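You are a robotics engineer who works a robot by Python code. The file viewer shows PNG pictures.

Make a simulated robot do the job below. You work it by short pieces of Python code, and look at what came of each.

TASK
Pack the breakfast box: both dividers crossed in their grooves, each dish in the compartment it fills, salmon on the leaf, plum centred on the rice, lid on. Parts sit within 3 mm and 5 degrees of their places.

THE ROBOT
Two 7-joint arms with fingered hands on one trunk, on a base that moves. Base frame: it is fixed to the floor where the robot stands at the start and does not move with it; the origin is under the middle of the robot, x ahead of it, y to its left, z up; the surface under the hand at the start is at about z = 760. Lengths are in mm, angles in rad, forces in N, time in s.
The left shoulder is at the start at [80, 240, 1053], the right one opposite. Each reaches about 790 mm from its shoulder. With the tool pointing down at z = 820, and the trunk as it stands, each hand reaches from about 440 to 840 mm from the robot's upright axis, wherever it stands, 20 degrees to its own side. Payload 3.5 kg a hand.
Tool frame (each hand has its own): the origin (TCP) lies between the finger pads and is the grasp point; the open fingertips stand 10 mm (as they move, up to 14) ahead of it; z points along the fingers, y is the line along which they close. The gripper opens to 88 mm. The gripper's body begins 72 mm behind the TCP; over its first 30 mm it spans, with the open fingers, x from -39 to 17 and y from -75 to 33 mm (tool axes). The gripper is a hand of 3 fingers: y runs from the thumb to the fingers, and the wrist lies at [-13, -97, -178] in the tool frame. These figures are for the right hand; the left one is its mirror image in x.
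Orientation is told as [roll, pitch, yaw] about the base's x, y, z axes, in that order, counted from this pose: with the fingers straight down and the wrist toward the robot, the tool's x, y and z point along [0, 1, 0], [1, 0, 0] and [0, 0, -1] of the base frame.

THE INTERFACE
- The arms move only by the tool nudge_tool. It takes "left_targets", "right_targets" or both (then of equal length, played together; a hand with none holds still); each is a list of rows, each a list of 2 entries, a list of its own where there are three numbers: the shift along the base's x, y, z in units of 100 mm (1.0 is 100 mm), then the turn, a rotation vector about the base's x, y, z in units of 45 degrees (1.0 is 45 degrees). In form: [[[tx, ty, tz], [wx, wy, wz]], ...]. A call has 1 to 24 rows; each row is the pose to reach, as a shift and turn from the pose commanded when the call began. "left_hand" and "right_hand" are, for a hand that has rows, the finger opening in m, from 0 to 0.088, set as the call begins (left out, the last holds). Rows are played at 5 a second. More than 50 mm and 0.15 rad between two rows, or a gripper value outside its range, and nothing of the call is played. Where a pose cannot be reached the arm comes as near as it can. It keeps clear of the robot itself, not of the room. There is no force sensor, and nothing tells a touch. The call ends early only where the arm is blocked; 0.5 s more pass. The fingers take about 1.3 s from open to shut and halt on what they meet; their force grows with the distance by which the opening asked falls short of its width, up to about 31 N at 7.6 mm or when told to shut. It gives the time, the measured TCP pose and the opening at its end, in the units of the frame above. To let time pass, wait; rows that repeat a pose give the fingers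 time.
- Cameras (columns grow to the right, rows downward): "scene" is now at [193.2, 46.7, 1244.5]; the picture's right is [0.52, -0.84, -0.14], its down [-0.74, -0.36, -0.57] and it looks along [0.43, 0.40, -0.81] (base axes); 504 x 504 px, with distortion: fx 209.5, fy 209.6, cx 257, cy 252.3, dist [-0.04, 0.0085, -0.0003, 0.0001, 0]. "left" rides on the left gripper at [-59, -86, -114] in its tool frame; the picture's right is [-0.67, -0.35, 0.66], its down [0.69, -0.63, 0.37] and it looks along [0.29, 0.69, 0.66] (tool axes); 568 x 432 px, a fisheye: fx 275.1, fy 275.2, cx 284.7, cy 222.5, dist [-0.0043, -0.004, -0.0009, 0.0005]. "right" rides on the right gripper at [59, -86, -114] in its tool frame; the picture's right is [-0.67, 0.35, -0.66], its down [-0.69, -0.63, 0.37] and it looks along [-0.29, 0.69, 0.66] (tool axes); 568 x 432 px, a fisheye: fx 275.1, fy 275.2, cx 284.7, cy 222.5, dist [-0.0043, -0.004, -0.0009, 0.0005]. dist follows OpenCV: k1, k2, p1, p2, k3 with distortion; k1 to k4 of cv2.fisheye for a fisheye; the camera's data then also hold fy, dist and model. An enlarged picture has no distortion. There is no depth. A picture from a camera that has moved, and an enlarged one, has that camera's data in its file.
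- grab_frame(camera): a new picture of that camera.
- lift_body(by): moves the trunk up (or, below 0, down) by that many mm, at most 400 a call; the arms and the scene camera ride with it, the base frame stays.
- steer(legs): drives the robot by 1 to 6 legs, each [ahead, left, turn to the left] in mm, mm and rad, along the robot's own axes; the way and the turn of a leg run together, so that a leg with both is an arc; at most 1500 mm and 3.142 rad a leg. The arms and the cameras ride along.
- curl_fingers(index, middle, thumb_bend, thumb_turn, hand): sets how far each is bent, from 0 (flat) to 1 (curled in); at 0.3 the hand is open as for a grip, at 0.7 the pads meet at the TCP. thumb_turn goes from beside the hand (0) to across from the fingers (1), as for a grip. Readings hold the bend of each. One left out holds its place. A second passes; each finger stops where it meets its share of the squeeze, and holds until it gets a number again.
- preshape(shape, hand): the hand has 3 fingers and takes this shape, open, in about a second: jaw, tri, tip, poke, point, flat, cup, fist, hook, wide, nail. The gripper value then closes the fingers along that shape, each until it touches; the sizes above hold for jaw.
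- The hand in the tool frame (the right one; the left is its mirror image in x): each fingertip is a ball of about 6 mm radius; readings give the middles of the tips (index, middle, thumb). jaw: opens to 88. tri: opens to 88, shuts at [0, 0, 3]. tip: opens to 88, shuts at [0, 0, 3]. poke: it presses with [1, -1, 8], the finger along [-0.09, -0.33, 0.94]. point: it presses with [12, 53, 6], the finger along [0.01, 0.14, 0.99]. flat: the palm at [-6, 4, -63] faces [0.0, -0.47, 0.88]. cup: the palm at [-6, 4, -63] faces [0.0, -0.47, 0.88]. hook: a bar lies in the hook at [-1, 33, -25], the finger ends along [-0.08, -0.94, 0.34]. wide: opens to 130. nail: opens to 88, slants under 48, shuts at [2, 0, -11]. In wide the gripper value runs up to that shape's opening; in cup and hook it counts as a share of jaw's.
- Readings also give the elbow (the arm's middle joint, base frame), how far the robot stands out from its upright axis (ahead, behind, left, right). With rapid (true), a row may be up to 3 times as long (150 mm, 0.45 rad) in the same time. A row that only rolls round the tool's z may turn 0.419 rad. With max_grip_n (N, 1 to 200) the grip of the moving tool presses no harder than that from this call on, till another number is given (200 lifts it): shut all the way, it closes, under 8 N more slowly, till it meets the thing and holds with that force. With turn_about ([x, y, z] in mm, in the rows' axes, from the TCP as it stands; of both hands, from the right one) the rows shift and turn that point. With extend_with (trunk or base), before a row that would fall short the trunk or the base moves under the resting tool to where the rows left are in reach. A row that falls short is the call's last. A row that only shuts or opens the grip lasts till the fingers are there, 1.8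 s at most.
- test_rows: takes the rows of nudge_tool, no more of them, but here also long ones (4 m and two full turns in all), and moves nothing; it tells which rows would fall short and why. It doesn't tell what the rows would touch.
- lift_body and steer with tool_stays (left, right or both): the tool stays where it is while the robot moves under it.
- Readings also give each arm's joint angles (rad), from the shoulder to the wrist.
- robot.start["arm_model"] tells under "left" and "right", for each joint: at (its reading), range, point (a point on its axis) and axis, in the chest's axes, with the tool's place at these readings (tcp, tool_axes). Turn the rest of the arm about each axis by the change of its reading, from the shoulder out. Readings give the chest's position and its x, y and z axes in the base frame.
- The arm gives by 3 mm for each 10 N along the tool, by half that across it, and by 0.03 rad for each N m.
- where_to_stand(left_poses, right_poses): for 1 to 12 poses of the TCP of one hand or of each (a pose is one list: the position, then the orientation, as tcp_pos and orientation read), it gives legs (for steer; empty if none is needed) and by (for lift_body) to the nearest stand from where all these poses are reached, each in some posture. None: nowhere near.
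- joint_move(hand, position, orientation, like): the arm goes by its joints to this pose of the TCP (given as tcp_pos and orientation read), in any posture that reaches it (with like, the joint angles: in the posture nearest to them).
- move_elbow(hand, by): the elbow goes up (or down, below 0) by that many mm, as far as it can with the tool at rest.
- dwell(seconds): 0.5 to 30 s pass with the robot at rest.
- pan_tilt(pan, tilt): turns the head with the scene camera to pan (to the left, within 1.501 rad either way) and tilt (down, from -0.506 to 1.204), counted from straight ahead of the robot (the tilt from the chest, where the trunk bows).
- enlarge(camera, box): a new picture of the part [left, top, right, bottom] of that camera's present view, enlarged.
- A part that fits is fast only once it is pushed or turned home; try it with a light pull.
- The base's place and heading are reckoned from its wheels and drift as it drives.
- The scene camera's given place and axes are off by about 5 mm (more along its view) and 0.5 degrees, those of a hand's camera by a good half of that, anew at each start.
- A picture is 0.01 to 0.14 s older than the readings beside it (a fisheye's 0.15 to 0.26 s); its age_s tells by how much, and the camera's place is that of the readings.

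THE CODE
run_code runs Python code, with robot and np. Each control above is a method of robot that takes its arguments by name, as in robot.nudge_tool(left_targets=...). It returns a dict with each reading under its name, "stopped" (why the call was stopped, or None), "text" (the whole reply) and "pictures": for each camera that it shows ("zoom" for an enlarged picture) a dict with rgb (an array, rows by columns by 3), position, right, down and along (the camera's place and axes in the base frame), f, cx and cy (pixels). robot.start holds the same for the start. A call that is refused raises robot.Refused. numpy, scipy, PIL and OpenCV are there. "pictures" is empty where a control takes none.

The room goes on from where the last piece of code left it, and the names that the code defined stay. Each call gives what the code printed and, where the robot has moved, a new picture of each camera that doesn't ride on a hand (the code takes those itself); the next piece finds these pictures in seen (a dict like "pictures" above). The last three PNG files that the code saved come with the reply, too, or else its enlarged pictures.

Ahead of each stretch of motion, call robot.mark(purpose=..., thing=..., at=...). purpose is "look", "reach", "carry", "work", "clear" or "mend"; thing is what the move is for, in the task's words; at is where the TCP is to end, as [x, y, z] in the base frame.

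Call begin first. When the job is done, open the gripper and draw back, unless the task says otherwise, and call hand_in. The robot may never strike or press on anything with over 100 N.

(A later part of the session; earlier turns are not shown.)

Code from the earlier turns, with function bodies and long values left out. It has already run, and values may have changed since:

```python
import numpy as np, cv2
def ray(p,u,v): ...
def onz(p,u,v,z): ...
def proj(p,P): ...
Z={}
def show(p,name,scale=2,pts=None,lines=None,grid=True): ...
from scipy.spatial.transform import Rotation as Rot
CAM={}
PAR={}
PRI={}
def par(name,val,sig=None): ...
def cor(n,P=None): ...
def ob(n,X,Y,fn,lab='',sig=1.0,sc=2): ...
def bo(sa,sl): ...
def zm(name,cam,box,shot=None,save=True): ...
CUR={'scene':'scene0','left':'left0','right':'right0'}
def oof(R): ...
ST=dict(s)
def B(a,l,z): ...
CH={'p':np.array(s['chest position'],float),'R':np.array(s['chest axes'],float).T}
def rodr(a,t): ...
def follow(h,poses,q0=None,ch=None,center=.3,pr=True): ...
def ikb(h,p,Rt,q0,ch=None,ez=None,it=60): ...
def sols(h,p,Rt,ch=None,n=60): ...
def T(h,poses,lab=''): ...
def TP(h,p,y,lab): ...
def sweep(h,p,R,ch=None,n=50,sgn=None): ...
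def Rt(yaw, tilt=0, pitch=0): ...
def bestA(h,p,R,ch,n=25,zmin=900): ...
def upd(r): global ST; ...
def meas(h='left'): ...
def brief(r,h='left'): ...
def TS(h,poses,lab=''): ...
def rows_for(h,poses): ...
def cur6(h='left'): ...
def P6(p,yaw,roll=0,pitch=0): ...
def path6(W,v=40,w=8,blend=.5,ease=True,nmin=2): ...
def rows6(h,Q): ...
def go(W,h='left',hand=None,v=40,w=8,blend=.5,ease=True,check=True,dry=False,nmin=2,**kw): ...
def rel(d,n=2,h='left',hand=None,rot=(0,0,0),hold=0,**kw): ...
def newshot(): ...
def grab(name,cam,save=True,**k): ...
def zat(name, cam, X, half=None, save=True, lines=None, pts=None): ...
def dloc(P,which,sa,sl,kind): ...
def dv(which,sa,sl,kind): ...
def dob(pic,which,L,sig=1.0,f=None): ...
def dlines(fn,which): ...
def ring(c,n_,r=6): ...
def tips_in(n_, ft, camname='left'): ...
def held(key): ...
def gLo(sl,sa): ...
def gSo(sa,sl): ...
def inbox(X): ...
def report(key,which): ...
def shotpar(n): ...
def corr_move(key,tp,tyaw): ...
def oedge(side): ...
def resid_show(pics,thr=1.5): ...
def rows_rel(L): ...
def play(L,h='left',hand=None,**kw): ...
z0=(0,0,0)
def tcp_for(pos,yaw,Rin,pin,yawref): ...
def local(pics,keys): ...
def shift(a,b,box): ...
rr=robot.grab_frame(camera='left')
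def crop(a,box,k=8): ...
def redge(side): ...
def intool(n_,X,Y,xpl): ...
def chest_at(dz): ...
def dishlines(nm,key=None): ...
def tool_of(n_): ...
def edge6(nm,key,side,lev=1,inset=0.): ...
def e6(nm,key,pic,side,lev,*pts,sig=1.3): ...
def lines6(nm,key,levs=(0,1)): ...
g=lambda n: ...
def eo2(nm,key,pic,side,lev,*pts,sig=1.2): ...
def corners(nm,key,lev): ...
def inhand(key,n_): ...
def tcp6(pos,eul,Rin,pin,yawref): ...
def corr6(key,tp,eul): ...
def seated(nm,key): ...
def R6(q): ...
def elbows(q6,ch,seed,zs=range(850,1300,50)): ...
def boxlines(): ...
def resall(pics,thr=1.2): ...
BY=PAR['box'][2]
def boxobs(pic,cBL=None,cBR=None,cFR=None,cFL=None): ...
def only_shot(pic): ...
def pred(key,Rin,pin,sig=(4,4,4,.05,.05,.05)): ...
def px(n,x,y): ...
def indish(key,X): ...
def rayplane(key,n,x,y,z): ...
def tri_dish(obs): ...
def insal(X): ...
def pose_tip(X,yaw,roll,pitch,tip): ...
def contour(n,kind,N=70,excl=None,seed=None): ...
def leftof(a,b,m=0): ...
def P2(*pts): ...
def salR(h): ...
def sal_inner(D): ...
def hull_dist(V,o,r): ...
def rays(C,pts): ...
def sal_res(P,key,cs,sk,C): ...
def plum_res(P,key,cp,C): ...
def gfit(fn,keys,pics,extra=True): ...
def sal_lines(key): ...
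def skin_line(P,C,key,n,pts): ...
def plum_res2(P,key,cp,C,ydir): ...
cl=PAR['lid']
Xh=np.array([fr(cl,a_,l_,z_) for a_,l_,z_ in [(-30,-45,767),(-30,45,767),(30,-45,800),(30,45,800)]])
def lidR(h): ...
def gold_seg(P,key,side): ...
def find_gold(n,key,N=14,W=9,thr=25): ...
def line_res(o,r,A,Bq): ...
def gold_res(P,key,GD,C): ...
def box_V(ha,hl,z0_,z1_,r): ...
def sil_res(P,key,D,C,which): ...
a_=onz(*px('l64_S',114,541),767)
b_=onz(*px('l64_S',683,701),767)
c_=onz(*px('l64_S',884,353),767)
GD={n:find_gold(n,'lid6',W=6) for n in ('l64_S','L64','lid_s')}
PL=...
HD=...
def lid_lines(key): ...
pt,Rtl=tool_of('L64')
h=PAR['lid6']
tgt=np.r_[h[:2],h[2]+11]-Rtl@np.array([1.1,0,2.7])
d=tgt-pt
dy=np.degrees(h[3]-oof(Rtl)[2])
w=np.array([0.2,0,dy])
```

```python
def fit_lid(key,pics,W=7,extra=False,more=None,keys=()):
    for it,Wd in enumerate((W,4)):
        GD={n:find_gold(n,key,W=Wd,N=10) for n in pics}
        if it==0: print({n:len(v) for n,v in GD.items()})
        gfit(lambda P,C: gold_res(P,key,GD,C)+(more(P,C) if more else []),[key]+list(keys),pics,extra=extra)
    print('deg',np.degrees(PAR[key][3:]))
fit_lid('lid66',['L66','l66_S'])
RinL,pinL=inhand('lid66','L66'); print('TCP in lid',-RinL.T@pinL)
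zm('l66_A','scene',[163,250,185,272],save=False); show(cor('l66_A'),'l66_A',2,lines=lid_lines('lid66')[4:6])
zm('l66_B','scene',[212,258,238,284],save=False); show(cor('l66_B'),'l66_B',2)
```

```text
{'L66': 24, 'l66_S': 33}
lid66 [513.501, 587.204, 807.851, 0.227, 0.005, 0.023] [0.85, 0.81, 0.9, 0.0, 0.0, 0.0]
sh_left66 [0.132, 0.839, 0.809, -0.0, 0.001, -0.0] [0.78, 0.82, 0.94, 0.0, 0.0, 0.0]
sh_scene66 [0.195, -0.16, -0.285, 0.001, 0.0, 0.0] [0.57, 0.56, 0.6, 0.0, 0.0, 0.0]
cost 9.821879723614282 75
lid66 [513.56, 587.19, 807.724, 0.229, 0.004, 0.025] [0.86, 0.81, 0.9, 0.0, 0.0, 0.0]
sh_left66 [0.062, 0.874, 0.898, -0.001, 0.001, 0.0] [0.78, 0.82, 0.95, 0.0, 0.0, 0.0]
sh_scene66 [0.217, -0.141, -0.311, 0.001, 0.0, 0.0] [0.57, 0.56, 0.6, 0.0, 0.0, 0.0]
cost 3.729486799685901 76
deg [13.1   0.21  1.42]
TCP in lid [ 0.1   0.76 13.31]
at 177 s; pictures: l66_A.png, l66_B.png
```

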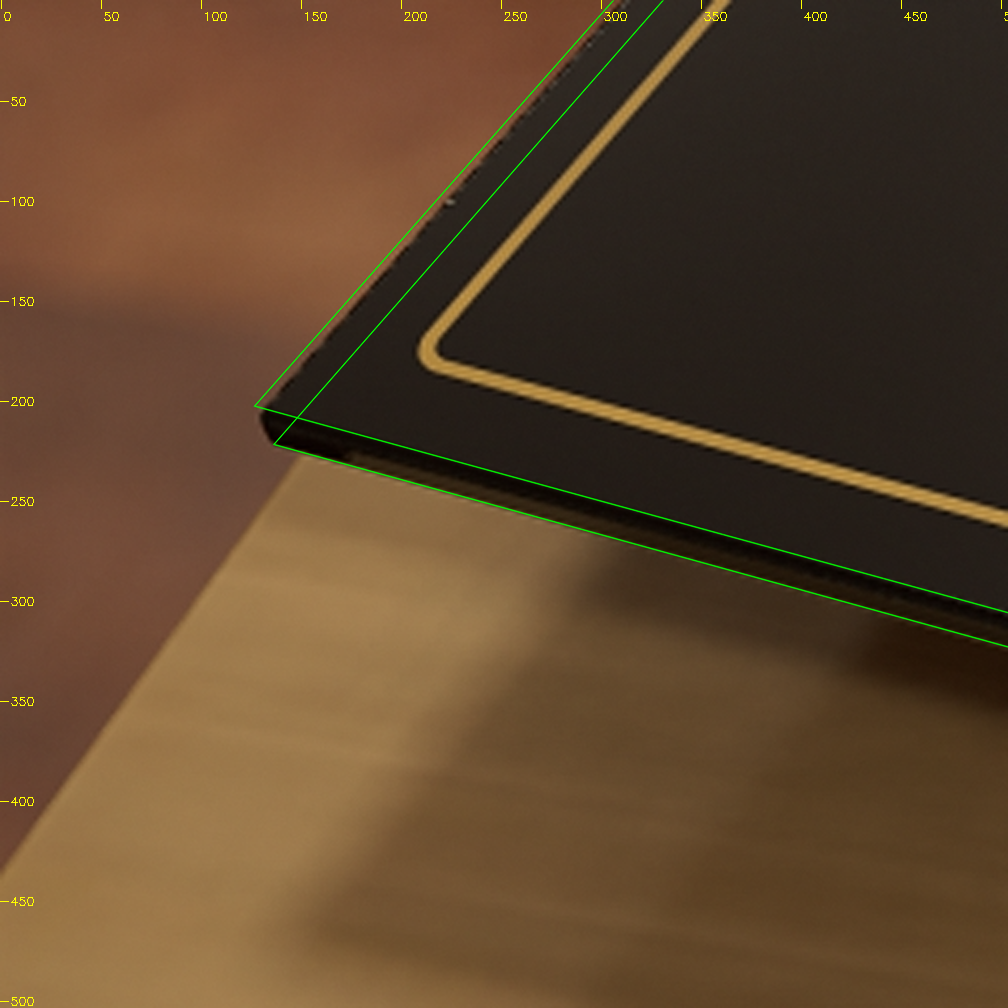

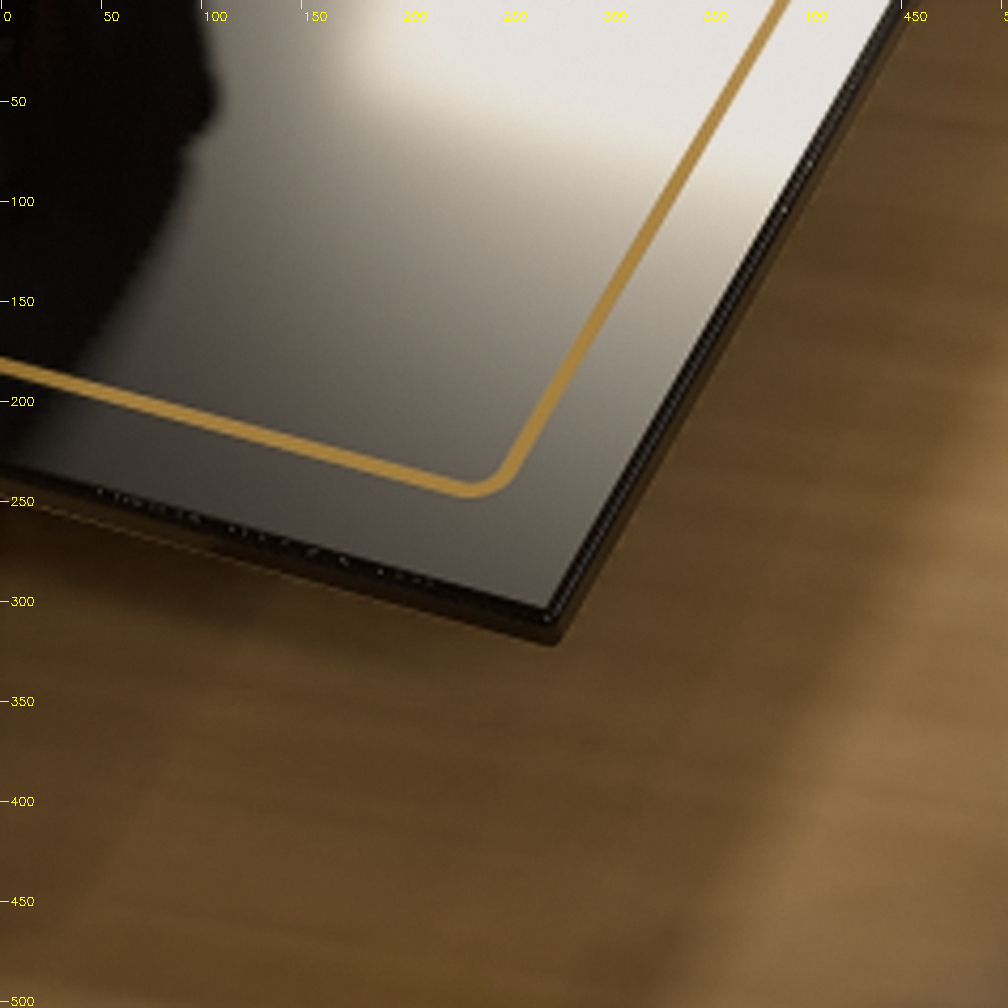

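```python
hovL=tcp6(B(0,0,834.5),[BY,0,0],RinL,pinL,19); print(hovL)
c=cur6(); u=c.copy(); u[2]=868; u[:2]+=(hovL[:2]-c[:2])*.08; m=hovL.copy(); m[2]=868; m[:2]-=(hovL[:2]-c[:2])*.03
e=hovL.copy(); e[2]-=15; elbows(e,CH,ST['left_joint angles'],zs=range(850,1250,50))
robot.mark(purpose='carry',thing='lid',at=(hovL[:3]-[0,0,12]).round().tolist())
r=go([u,m,hovL],v=33,w=5,blend=[(.7,.15),(.15,.9)]); newshot(); print(ST['left_fingertips'])
pt,Rt_=meas(); par('lid67',np.r_[pt+Rt_@pinL,Rot.from_matrix(Rt_@RinL).as_euler('ZYX')],[4,4,4,.05,.05,.05])
grab('L67','left',save=False); show(cor('L67'),'L67',2,lines=lid_lines('lid67')[:4])
zm('l67_S','scene',[225,255,345,375],save=False); show(cor('l67_S'),'l67_S',2)
zat('l67_R','right',np.array([B(107,-137,835),B(-107,-137,760),B(107,-60,835),B(-107,-60,835)]))
```

```text
[438.78 183.44 847.81  -1.44  -3.63  18.7 ]
    [ 0.33  0.53 -0.63  2.02  0.54 -1.86  1.72] [138. 371. 950.] marg 0.50
    [ 0.52  0.73 -0.89  2.03  0.68 -1.85  2.01] [ 184.  412. 1000.] marg 0.49
    [ 0.73  0.86 -1.15  2.03  0.77 -1.8   2.23] [ 224.  428. 1050.] marg 0.48
    [ 0.97  0.92 -1.43  2.04  0.83 -1.72  2.42] [ 260.  426. 1100.] marg 0.47
    [ 1.22  0.91 -1.73  2.04  0.86 -1.62  2.59] [ 293.  409. 1150.] marg 0.41
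    [ 1.47  0.84 -2.04  2.03  0.87 -1.49  2.78] [ 323.  375. 1200.] marg 0.22
16 rows; err [ 1.62 -0.04  1.19  0.01  0.25 -0.02]
t 181.3 stopped None pos [440.4, 183.4, 849.0] ori [-1.43 -3.38 18.68] open 5.6 q [0.892, 0.923, -1.302, 2.08, 0.862, -1.789, 2.351] elb [249.3, 430.4, 1091.3] chest [-3.3, -0.0, 1208.7] base [1.5, -4.9, -0.001]
[[-5.0, 7.5, 3.1], [4.9, 10.9, 4.4], [3.8, -13.3, 2.0]]
at 181 s; pictures: scene, L67.png, l67_S.png, l67_R.png
```

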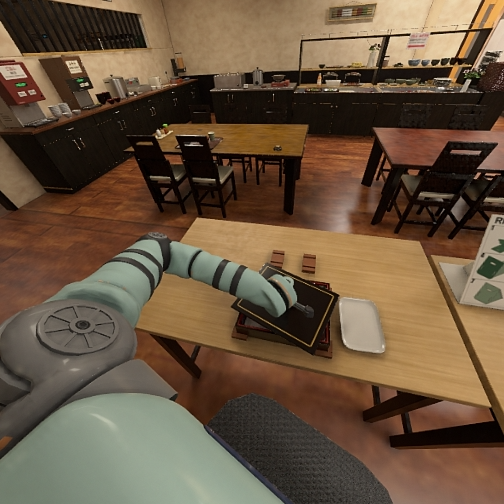

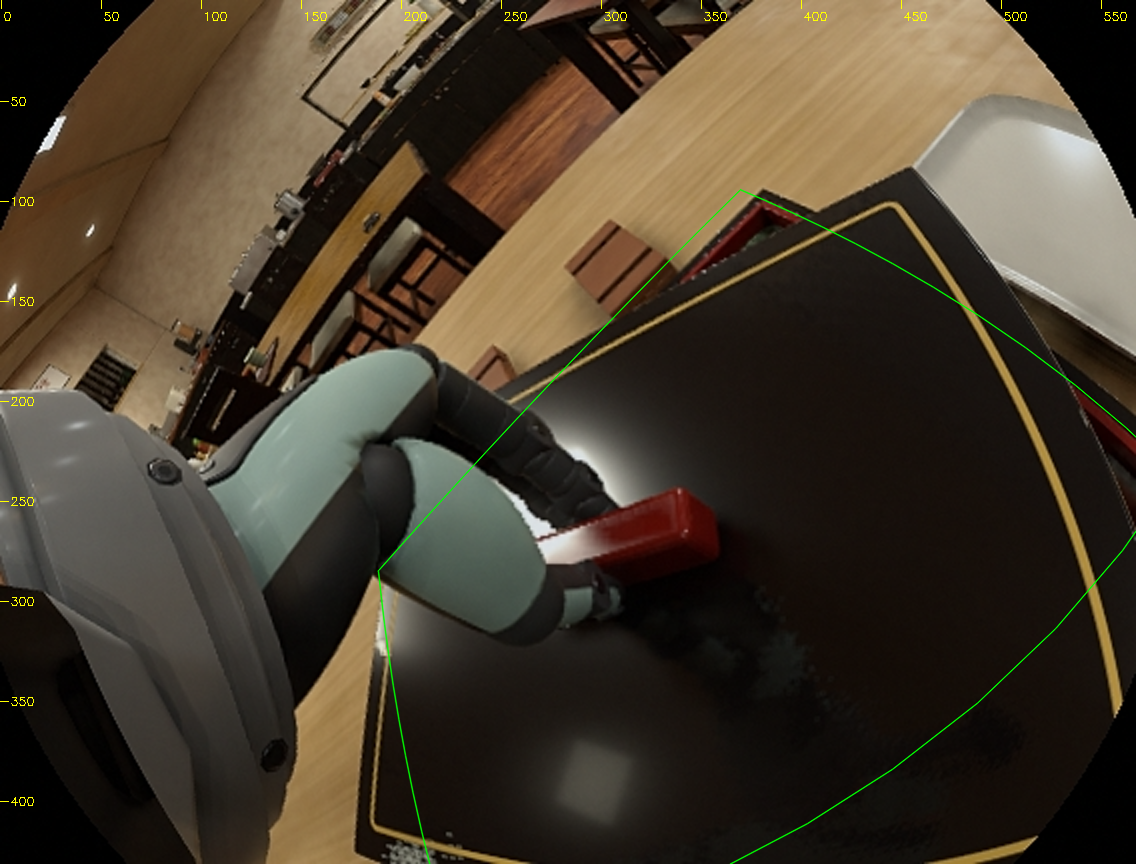

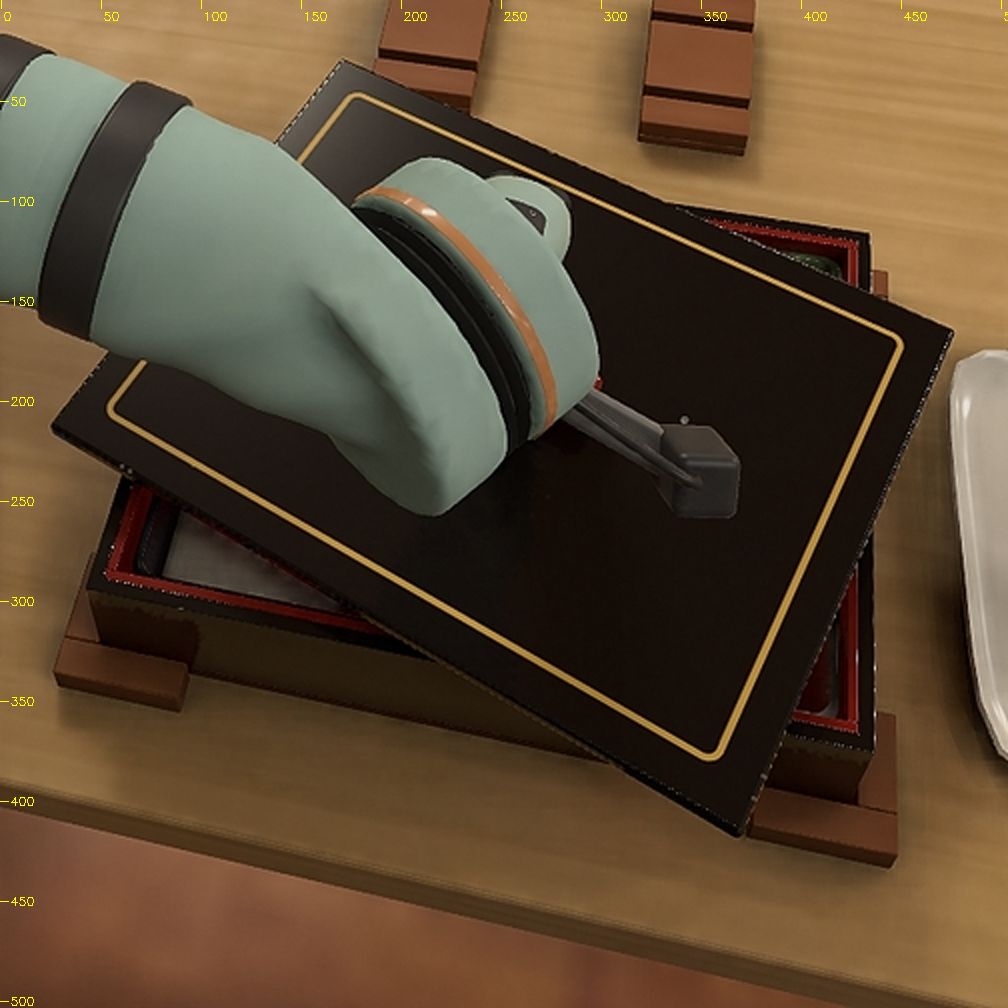

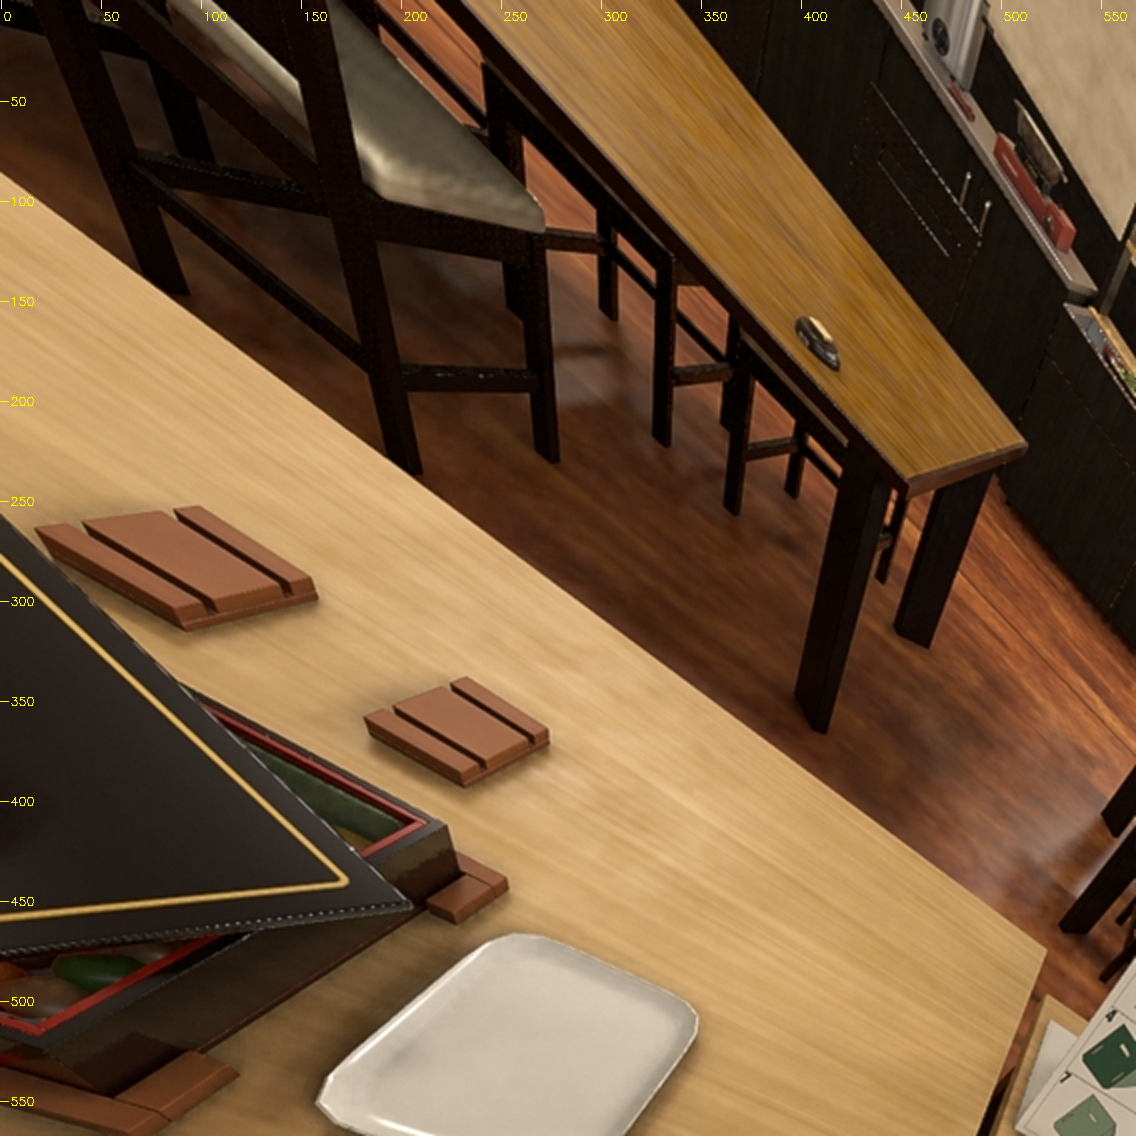

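```python
PAR['lid67'][3]-=np.radians(21); PRI['lid67']=(PAR['lid67'].copy(),np.array([6,6,6,.1,.1,.1]))
boxobs('l67_S',None,(870,232),(875,752),(87,588)); ob('L67',763,190,bo(1,-1),'boBR',1.); ob('l67_R',447,823,bo(1,-1),'boBR',1.5); ob('l67_R',50,1051,bo(-1,-1),'boFR',3)
def corner_res(P,C,key,L):
    out=[]; h=P[key]; ga,gl=P['gold']
    for n,x,y,sa,sl in L:
        X=h[:3]+lidR(h)@np.array([sa*(ga-1),sl*(gl-1),0]); o,r=ray(C(n),(x+.5)/2-.5,(y+.5)/2-.5); out+=list(np.cross(X-o,r)/1.5)
    return out
CN=[('l67_S',355,95,1,1),('l67_S',901,343,1,-1),('l67_S',714,758,-1,-1),('l67_S',110,410,-1,1),('L67',892,203,1,-1),('L67',374,826,-1,1),('l67_R',347,882,1,-1)]
gfit(lambda P,C: corner_res(P,C,'lid67',CN),['lid67'],['l67_S','L67','l67_R'])
fit_lid('lid67',['L67','l67_S','l67_R'],W=5,extra=True)
print(inbox(PAR['lid67'][:3]),np.degrees(PAR['lid67'][3]-BY))
RinL,pinL=inhand('lid67','L67'); print('TCP in lid',-RinL.T@pinL,'tips',(np.array(ST['left_fingertips'])-pinL)@RinL)
print([round(float((PAR['lid67'][:3]+lidR(PAR['lid67'])@np.array([sa*106,sl*136,-7]))[2]),1) for sa in(1,-1) for sl in (1,-1)])
zm('l67_T','left',[245,215,370,340],save=False); show(cor('l67_T'),'l67_T',2)
show(cor('l67_S'),'o2',2,lines=lid_lines('lid67')[:6]+boxlines()[:1])
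```

```text
lid67 [436.112, 180.966, 834.924, -0.024, 0.062, 0.022] [1.49, 1.02, 1.73, 0.01, 0.02, 0.01]
sh_left67 [0.195, 1.501, -0.445, -0.001, -0.0, -0.0] [0.77, 0.91, 0.96, 0.0, 0.0, 0.0]
sh_right67 [0.647, -0.963, 0.459, 0.0, 0.001, 0.001] [1.01, 0.99, 0.87, 0.0, 0.0, 0.0]
sh_scene67 [0.273, 0.192, -0.054, -0.0, 0.001, 0.0] [0.51, 0.5, 0.56, 0.0, 0.0, 0.0]
cost 49.596001925084494 57
{'L67': 6, 'l67_S': 13, 'l67_R': 6}
lid67 [433.732, 181.634, 840.264, -0.015, 0.074, 0.058] [0.95, 0.41, 1.79, 0.01, 0.01, 0.01]
sh_left67 [0.611, 1.312, 0.494, -0.001, 0.0, -0.0] [0.75, 0.82, 0.93, 0.0, 0.0, 0.0]
sh_right67 [0.326, -0.869, 0.131, 0.001, 0.0, 0.001] [0.94, 0.86, 0.84, 0.0, 0.0, 0.0]
sh_scene67 [0.373, 0.162, -0.176, -0.0, 0.001, 0.0] [0.52, 0.49, 0.56, 0.0, 0.0, 0.0]
cost 27.770638827109753 61
lid67 [434.351, 181.901, 839.174, -0.016, 0.072, 0.057] [0.76, 0.39, 1.39, 0.0, 0.01, 0.01]
sh_left67 [0.938, 1.518, 0.198, -0.001, 0.001, -0.0] [0.74, 0.83, 0.9, 0.0, 0.0, 0.0]
sh_right67 [0.333, -0.617, 0.24, 0.0, 0.001, 0.001] [0.94, 0.82, 0.83, 0.0, 0.0, 0.0]
sh_scene67 [0.319, 0.082, -0.259, -0.0, 0.001, 0.0] [0.51, 0.49, 0.57, 0.0, 0.0, 0.0]
cost 20.1239579463285 60
deg [-0.89  4.11  3.27]
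[ -4.59   0.77 839.17] -20.26129169810381
TCP in lid [5.06 0.82 8.79] tips [[14.14 -1.5   7.03]
 [14.22  8.87  5.1 ]
 [-8.34 -0.27  5.  ]]
[832.3, 816.9, 847.6, 832.1]
at 181 s; pictures: l67_T.png, o2.png
```

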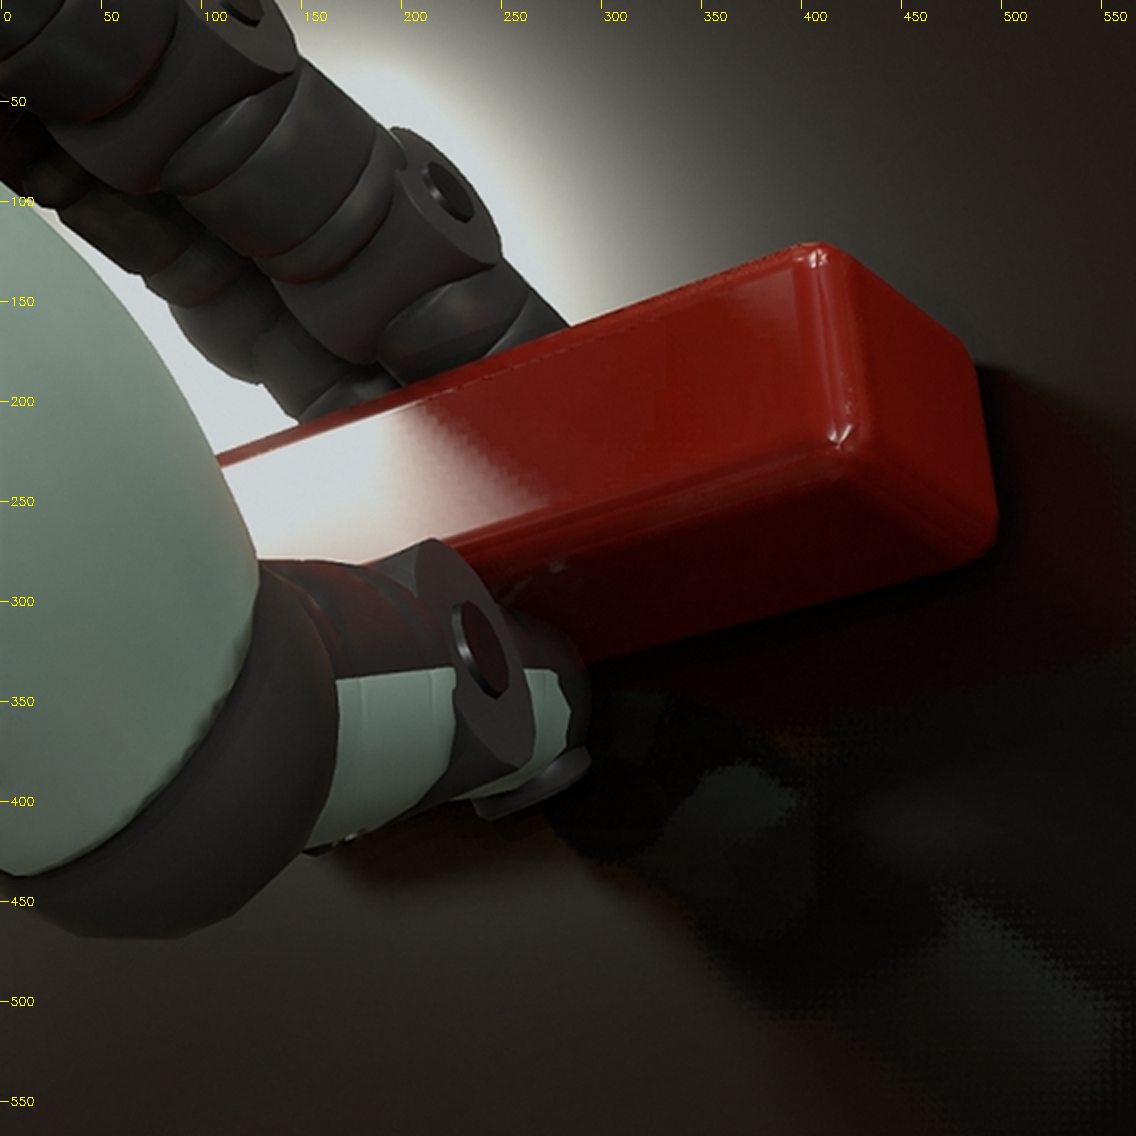

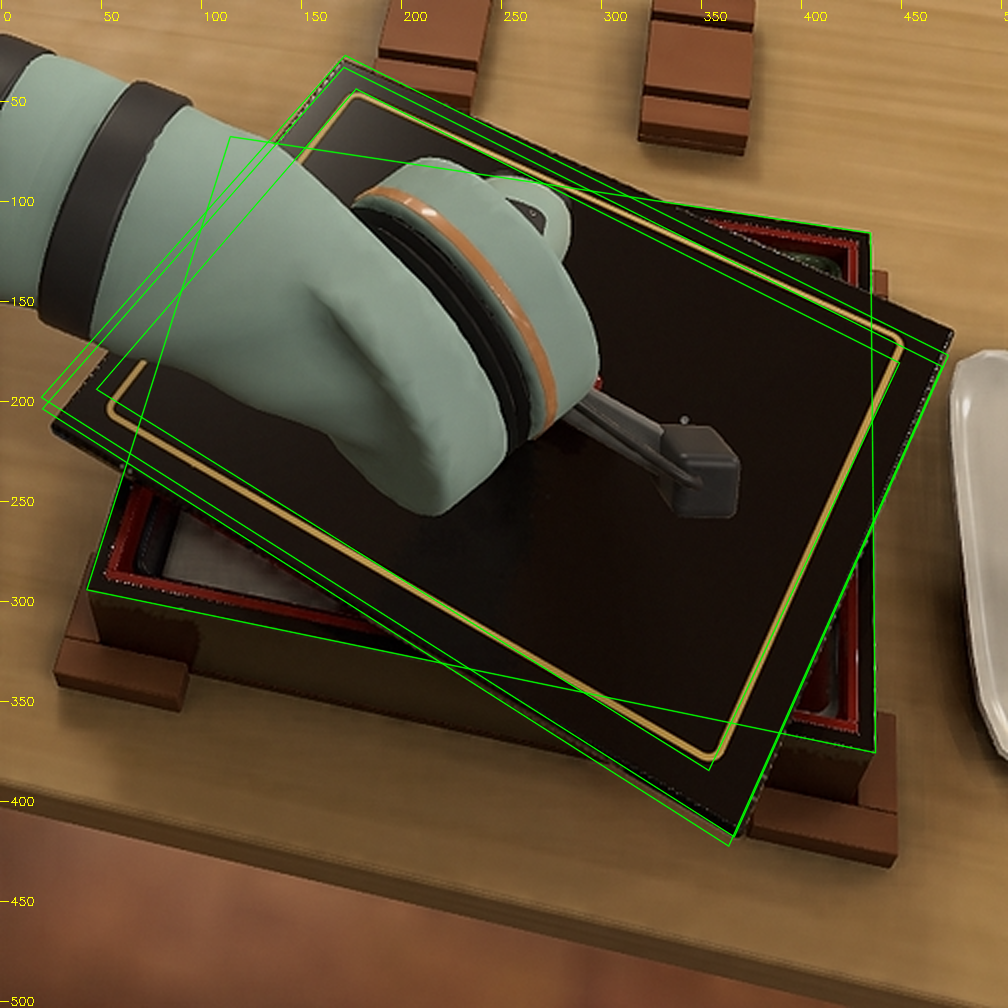

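```python
newshot()
rr=robot.grab_frame(camera='scene'); print(rr['time'],rr['left_fingertips'],rr['pictures']['scene'].get('age_s'))
grab('L68','left',save=True)
zm('l68_S','scene',[225,255,345,375],save=False); show(cor('l68_S'),'l68_S',2)
print(Z['L68'].get('age_s'),Z['l68_S'].get('age_s'),Z['L67'].get('age_s'),Z['l67_S'].get('age_s'))
print(np.abs(Z['L68']['rgb'].astype(float)-Z['L67']['rgb']).mean(),np.abs(Z['l68_S']['rgb'].astype(float)-Z['l67_S']['rgb']).mean())
```

```text
Traceback (most recent call last):
  File "code161", line 2, in <module>
    rr=robot.grab_frame(camera='scene'); print(rr['time'],rr['left_fingertips'],rr['pictures']['scene'].get('age_s'))
                                               ~~^^^^^^^^
KeyError: 'time'
at 181 s; pictures: none, as the robot has not moved
```

```python
print(rr.keys(), rr['text'][:600])
grab('L68','left',save=True)
zm('l68_S','scene',[225,255,345,375],save=False); show(cor('l68_S'),'l68_S',2)
print(Z['L68'].get('age_s'),Z['l68_S'].get('age_s'),Z['L67'].get('age_s'),Z['l67_S'].get('age_s'))
print(np.abs(Z['L68']['rgb'].astype(float)-Z['L67']['rgb']).mean(),np.abs(Z['l68_S']['rgb'].astype(float)-Z['l67_S']['rgb']).mean())
```

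```text
dict_keys(['stopped', 'text', 'taken', 'pictures']) taken
0.208 0.037 0.208 0.037
0.8235279733959311 0.7922545561434451
at 181 s; pictures: L68.png, l68_S.png
```

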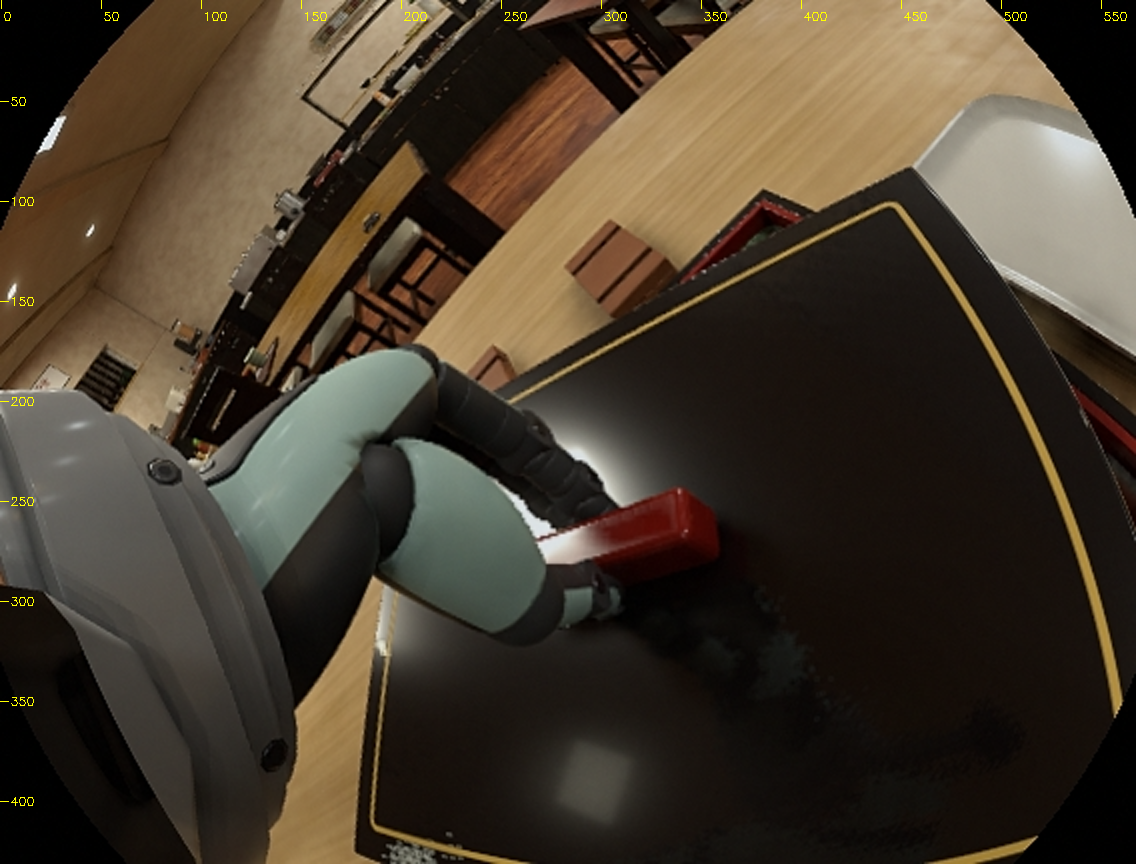

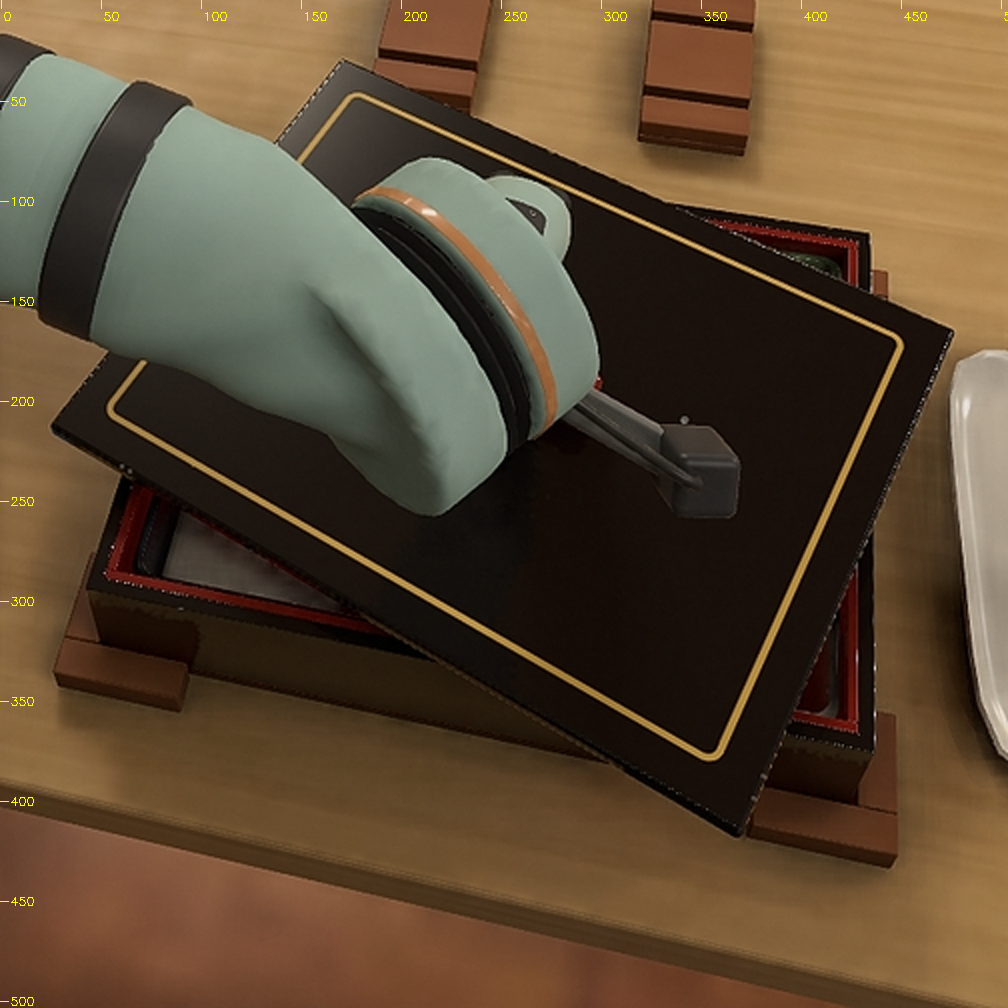

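```python
CUR['scene']='scene67'; CUR['left']='left67'; CUR['right']='right67'
par('lid67s',[*B(0,0,835),BY-np.radians(19),0,0],[10,10,10,.2,.2,.2])
gfit(lambda P,C: corner_res(P,C,'lid67s',CN[:4]),['lid67s'],['l67_S'])
fit_lid('lid67s',['l67_S'],W=5,extra=True)
par('lid67h',PAR['lid67s'].copy(),[10,10,10,.2,.2,.2])
MG={'L67':[('B',(620,340)),('B',(750,270)),('B',(850,219)),('R',(950,285)),('R',(1040,452)),('R',(1105,650)),('L',(381,700)),('L',(374,790)),('F',(450,850)),('F',(990,850))]}
MG={n:[(s,(np.array(p)+.5)/2-.5) for s,p in v] for n,v in MG.items()}
gfit(lambda P,C: gold_res(P,'lid67h',MG,C),['lid67h'],['L67'])
fit_lid('lid67h',['L67'],W=5,extra=True)
show(cor('l67_S'),'o2',2,lines=lid_lines('lid67s')[:6]+boxlines()[:1]); show(cor('L67'),'o1',2,lines=lid_lines('lid67h')); show(cor('l67_R'),'o3',2,lines=lid_lines('lid67s')[:6])
```

```text
lid67s [438.187, 182.346, 832.821, -0.002, 0.012, 0.012] [2.03, 1.13, 3.53, 0.01, 0.02, 0.02]
sh_scene67 [0.267, 0.133, -0.105, -0.0, 0.001, -0.0] [0.5, 0.49, 0.56, 0.0, 0.0, 0.0]
cost 0.6226836711636885 30
{'l67_S': 34}
lid67s [438.014, 182.908, 833.239, -0.002, 0.005, 0.01] [0.78, 0.42, 1.33, 0.0, 0.0, 0.01]
sh_scene67 [0.267, 0.134, -0.104, -0.0, 0.001, -0.0] [0.5, 0.49, 0.56, 0.0, 0.0, 0.0]
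cost 0.6070031209203455 52
lid67s [437.999, 182.904, 833.285, -0.002, 0.004, 0.009] [0.78, 0.42, 1.32, 0.0, 0.0, 0.01]
sh_scene67 [0.267, 0.134, -0.104, -0.0, 0.001, -0.0] [0.5, 0.49, 0.56, 0.0, 0.0, 0.0]
cost 0.6079807932043773 52
deg [-0.13  0.25  0.54]
lid67h [439.157, 184.585, 834.32, -0.096, 0.02, 0.025] [1.04, 0.82, 0.89, 0.0, 0.01, 0.01]
sh_left67 [0.719, 0.649, 0.049, -0.0, 0.0, 0.0] [0.8, 0.82, 0.93, 0.0, 0.0, 0.0]
cost 1.5654242335369295 24
{'L67': 24}
lid67h [439.161, 183.974, 834.413, -0.101, 0.025, 0.024] [1.04, 0.8, 0.9, 0.0, 0.0, 0.01]
sh_left67 [0.717, 0.65, 0.051, -0.0, 0.0, 0.0] [0.8, 0.82, 0.93, 0.0, 0.0, 0.0]
cost 1.197205553430127 38
lid67h [439.107, 183.996, 834.429, -0.102, 0.025, 0.024] [1.01, 0.79, 0.89, 0.0, 0.0, 0.0]
sh_left67 [0.717, 0.65, 0.052, -0.0, 0.0, 0.0] [0.8, 0.82, 0.93, 0.0, 0.0, 0.0]
cost 1.2449516005325618 39
deg [-5.82  1.41  1.35]
at 181 s; pictures: o2.png, o1.png, o3.png
```

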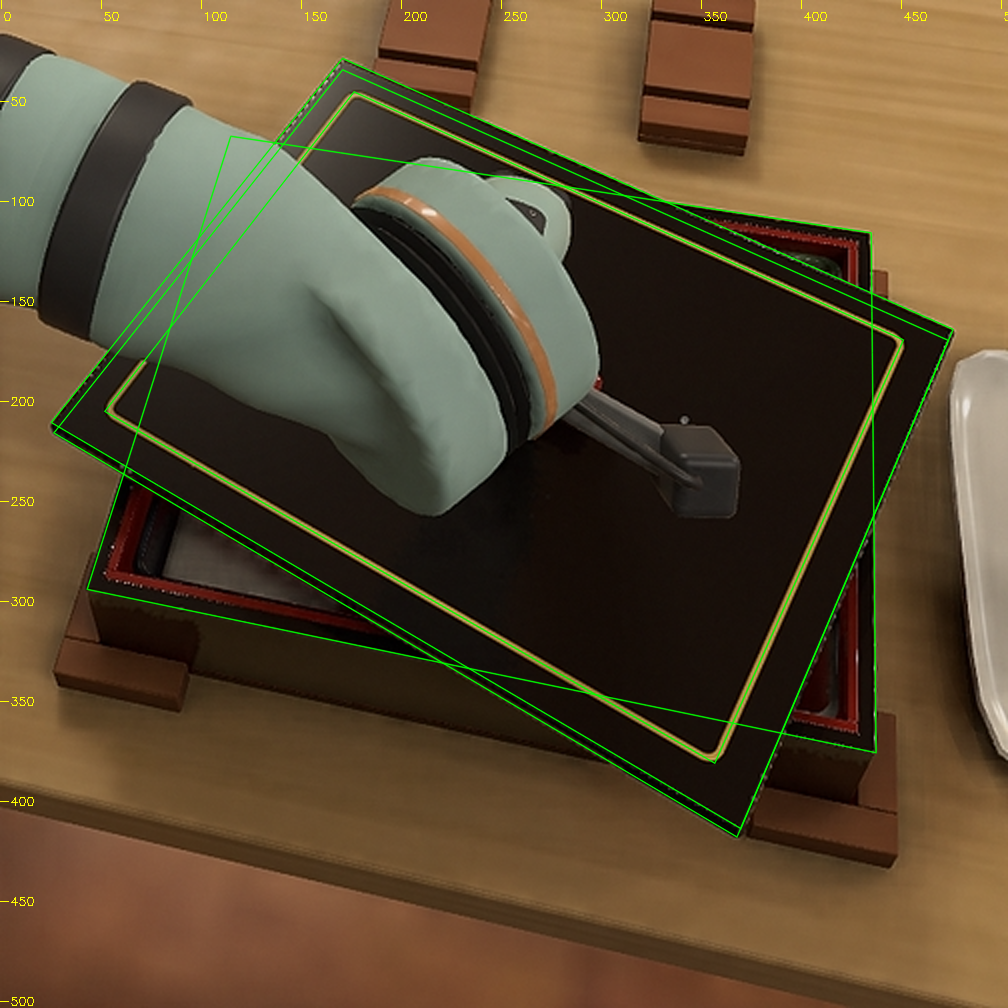

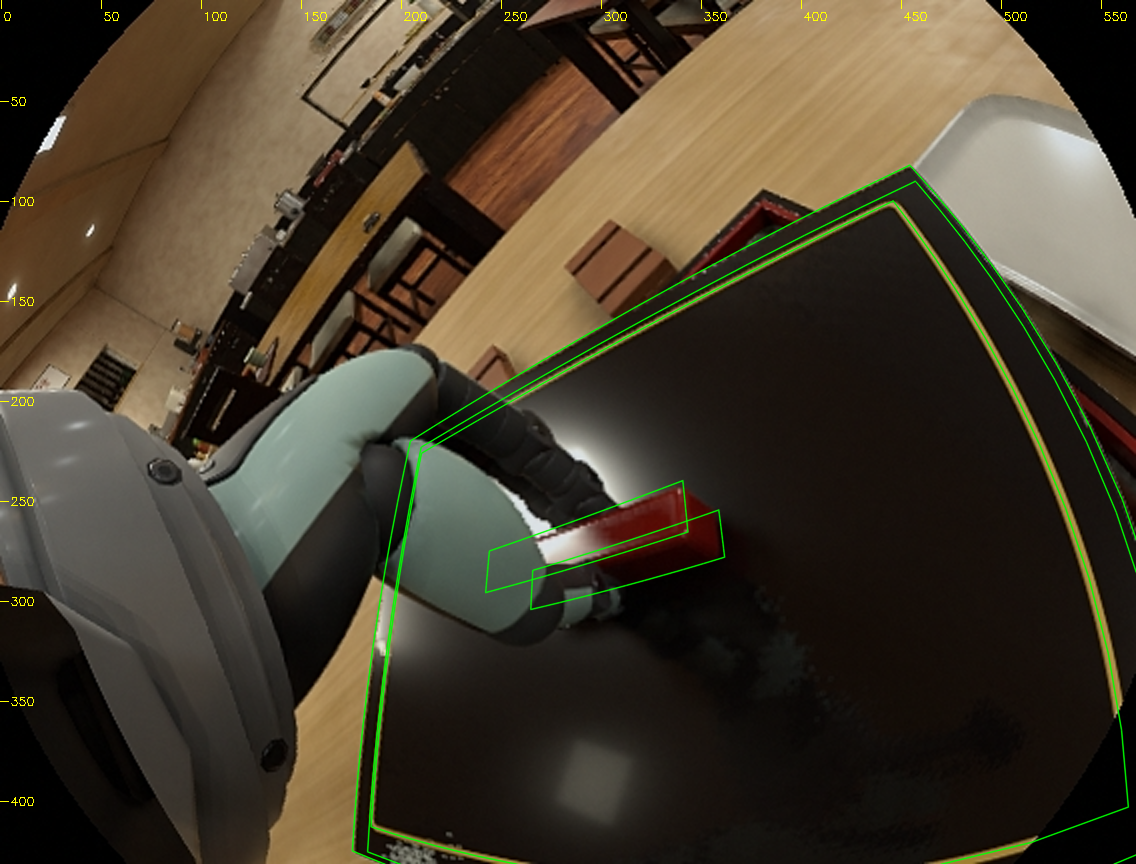

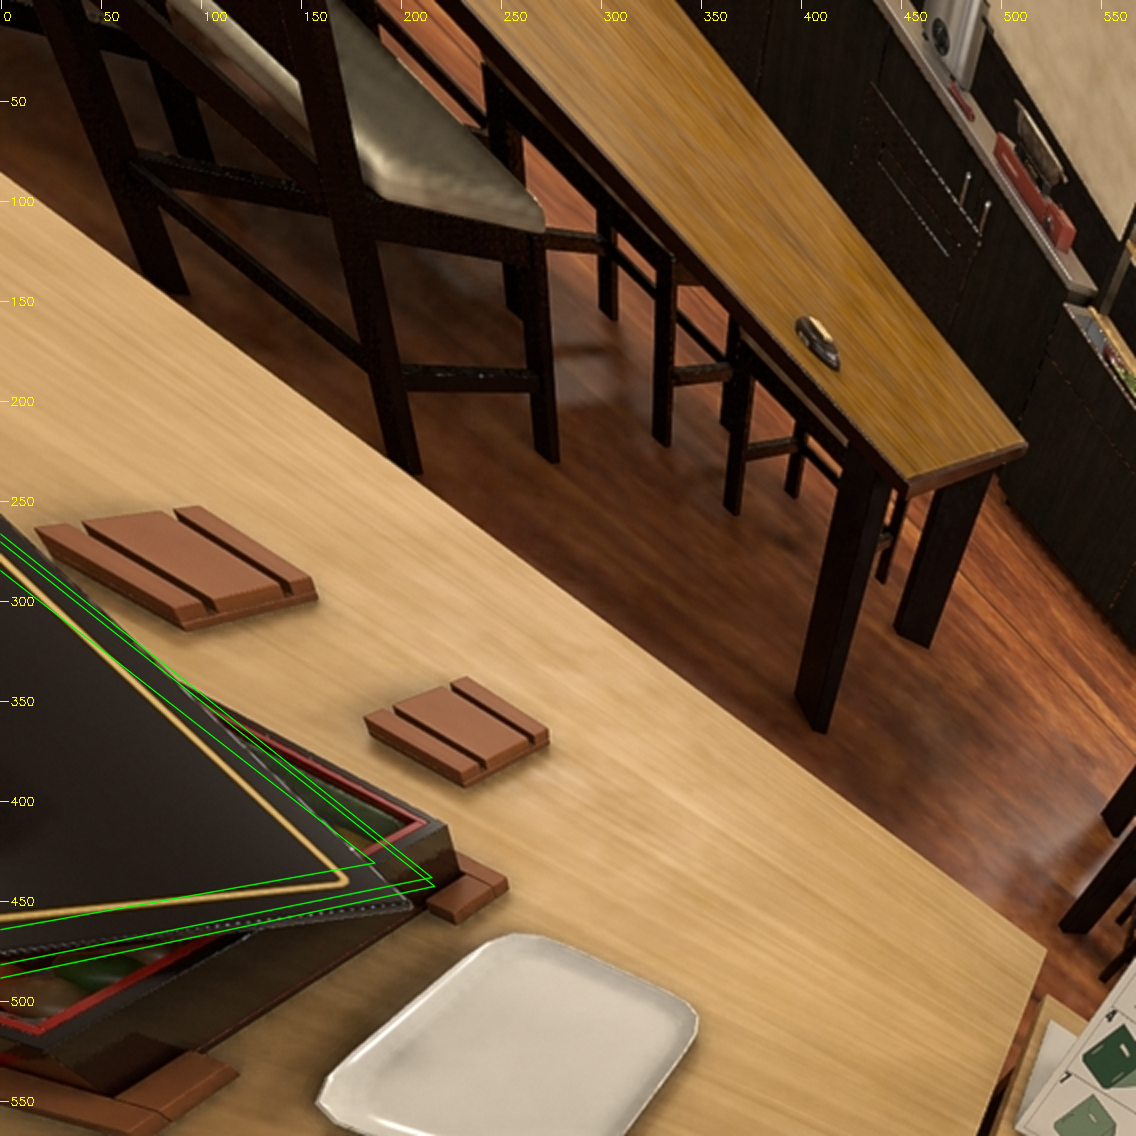

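```python
def gold_blind(n,key,yaws):
    # pick the yaw whose predicted gold line best covers gold pixels
    im=Z[n]['rgb'].astype(np.float32); G=cv2.GaussianBlur(np.clip(im[...,0]-im[...,2],0,200)-cv2.medianBlur(np.clip(im[...,0]-im[...,2],0,200).astype(np.uint8),15),(0,0),2.0); C=cor(n); best=None; h0=PAR[key].copy()
    for y in yaws:
        PAR[key][3]=y; X=np.vstack([np.linspace(*gold_seg(PAR,key,sd),40) for sd in 'BFLR']); X=X[(X-C['position'])@C['along']>5]; q=proj(C,X).astype(np.float32)
        s=cv2.remap(G,q[None,:,0],q[None,:,1],cv2.INTER_LINEAR,borderValue=0).clip(0,40).sum()
        if best is None or s>best[0]: best=(s,y)
    PAR[key][3]=best[1]
import io,contextlib
def look_lid(tag,z=None,quiet=True):
    newshot(); grab('L'+tag,'left',save=False); zm('l'+tag+'_S','scene',[225,255,345,375],save=False)
    pt,Rt_=meas(); out=[]
    for n,k in (('L'+tag,'lidh'+tag),('l'+tag+'_S','lids'+tag)):
        par(k,[*(pt-[0.5,0,14.5]),BY,0,0] if z is None else [*pt[:2],z,BY,0,0],[6,6,6,.5,.1,.1]); shotpar(n)
        gold_blind(n,k,BY+np.radians(np.arange(-45,45,.5)))
        with contextlib.redirect_stdout(io.StringIO()): fit_lid(k,[n],W=7)
        h=PAR[k]; print(n,inbox(h[:3]).round(1),'yaw-BY,pitch,roll',np.degrees(h[3:]-[BY,0,0]).round(2))
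    show(cor('L'+tag),'o1',2,lines=lid_lines('lidh'+tag)[:4]); show(cor('l'+tag+'_S'),'o2',2,lines=lid_lines('lids'+tag)[:4]+boxlines()[:1])
robot.mark(purpose='carry',thing='lid',at=[439,183,837])
r=robot.dwell(seconds=1.0); upd(r); brief(r); print(ST['left_fingertips'])
look_lid('69')
```

```text
t 182.3 stopped None pos [439.6, 182.9, 848.4] ori [-1.03 -3.5  18.56] open 4.2 q [0.892, 0.923, -1.302, 2.079, 0.862, -1.791, 2.349] elb [249.3, 430.4, 1091.3] chest [-3.4, -0.0, 1208.7] base [1.5, -4.9, -0.001]
[[-3.5, 9.4, 3.8], [9.2, -1.2, -2.3], [-18.2, -5.0, -0.7]]
L69 [  0.2   0.2 834. ] yaw-BY,pitch,roll [-2.14  0.12  0.28]
l69_S [  2.   -7.8 834.8] yaw-BY,pitch,roll [52.68  5.32  0.04]
at 182 s; pictures: scene, o1.png, o2.png
```

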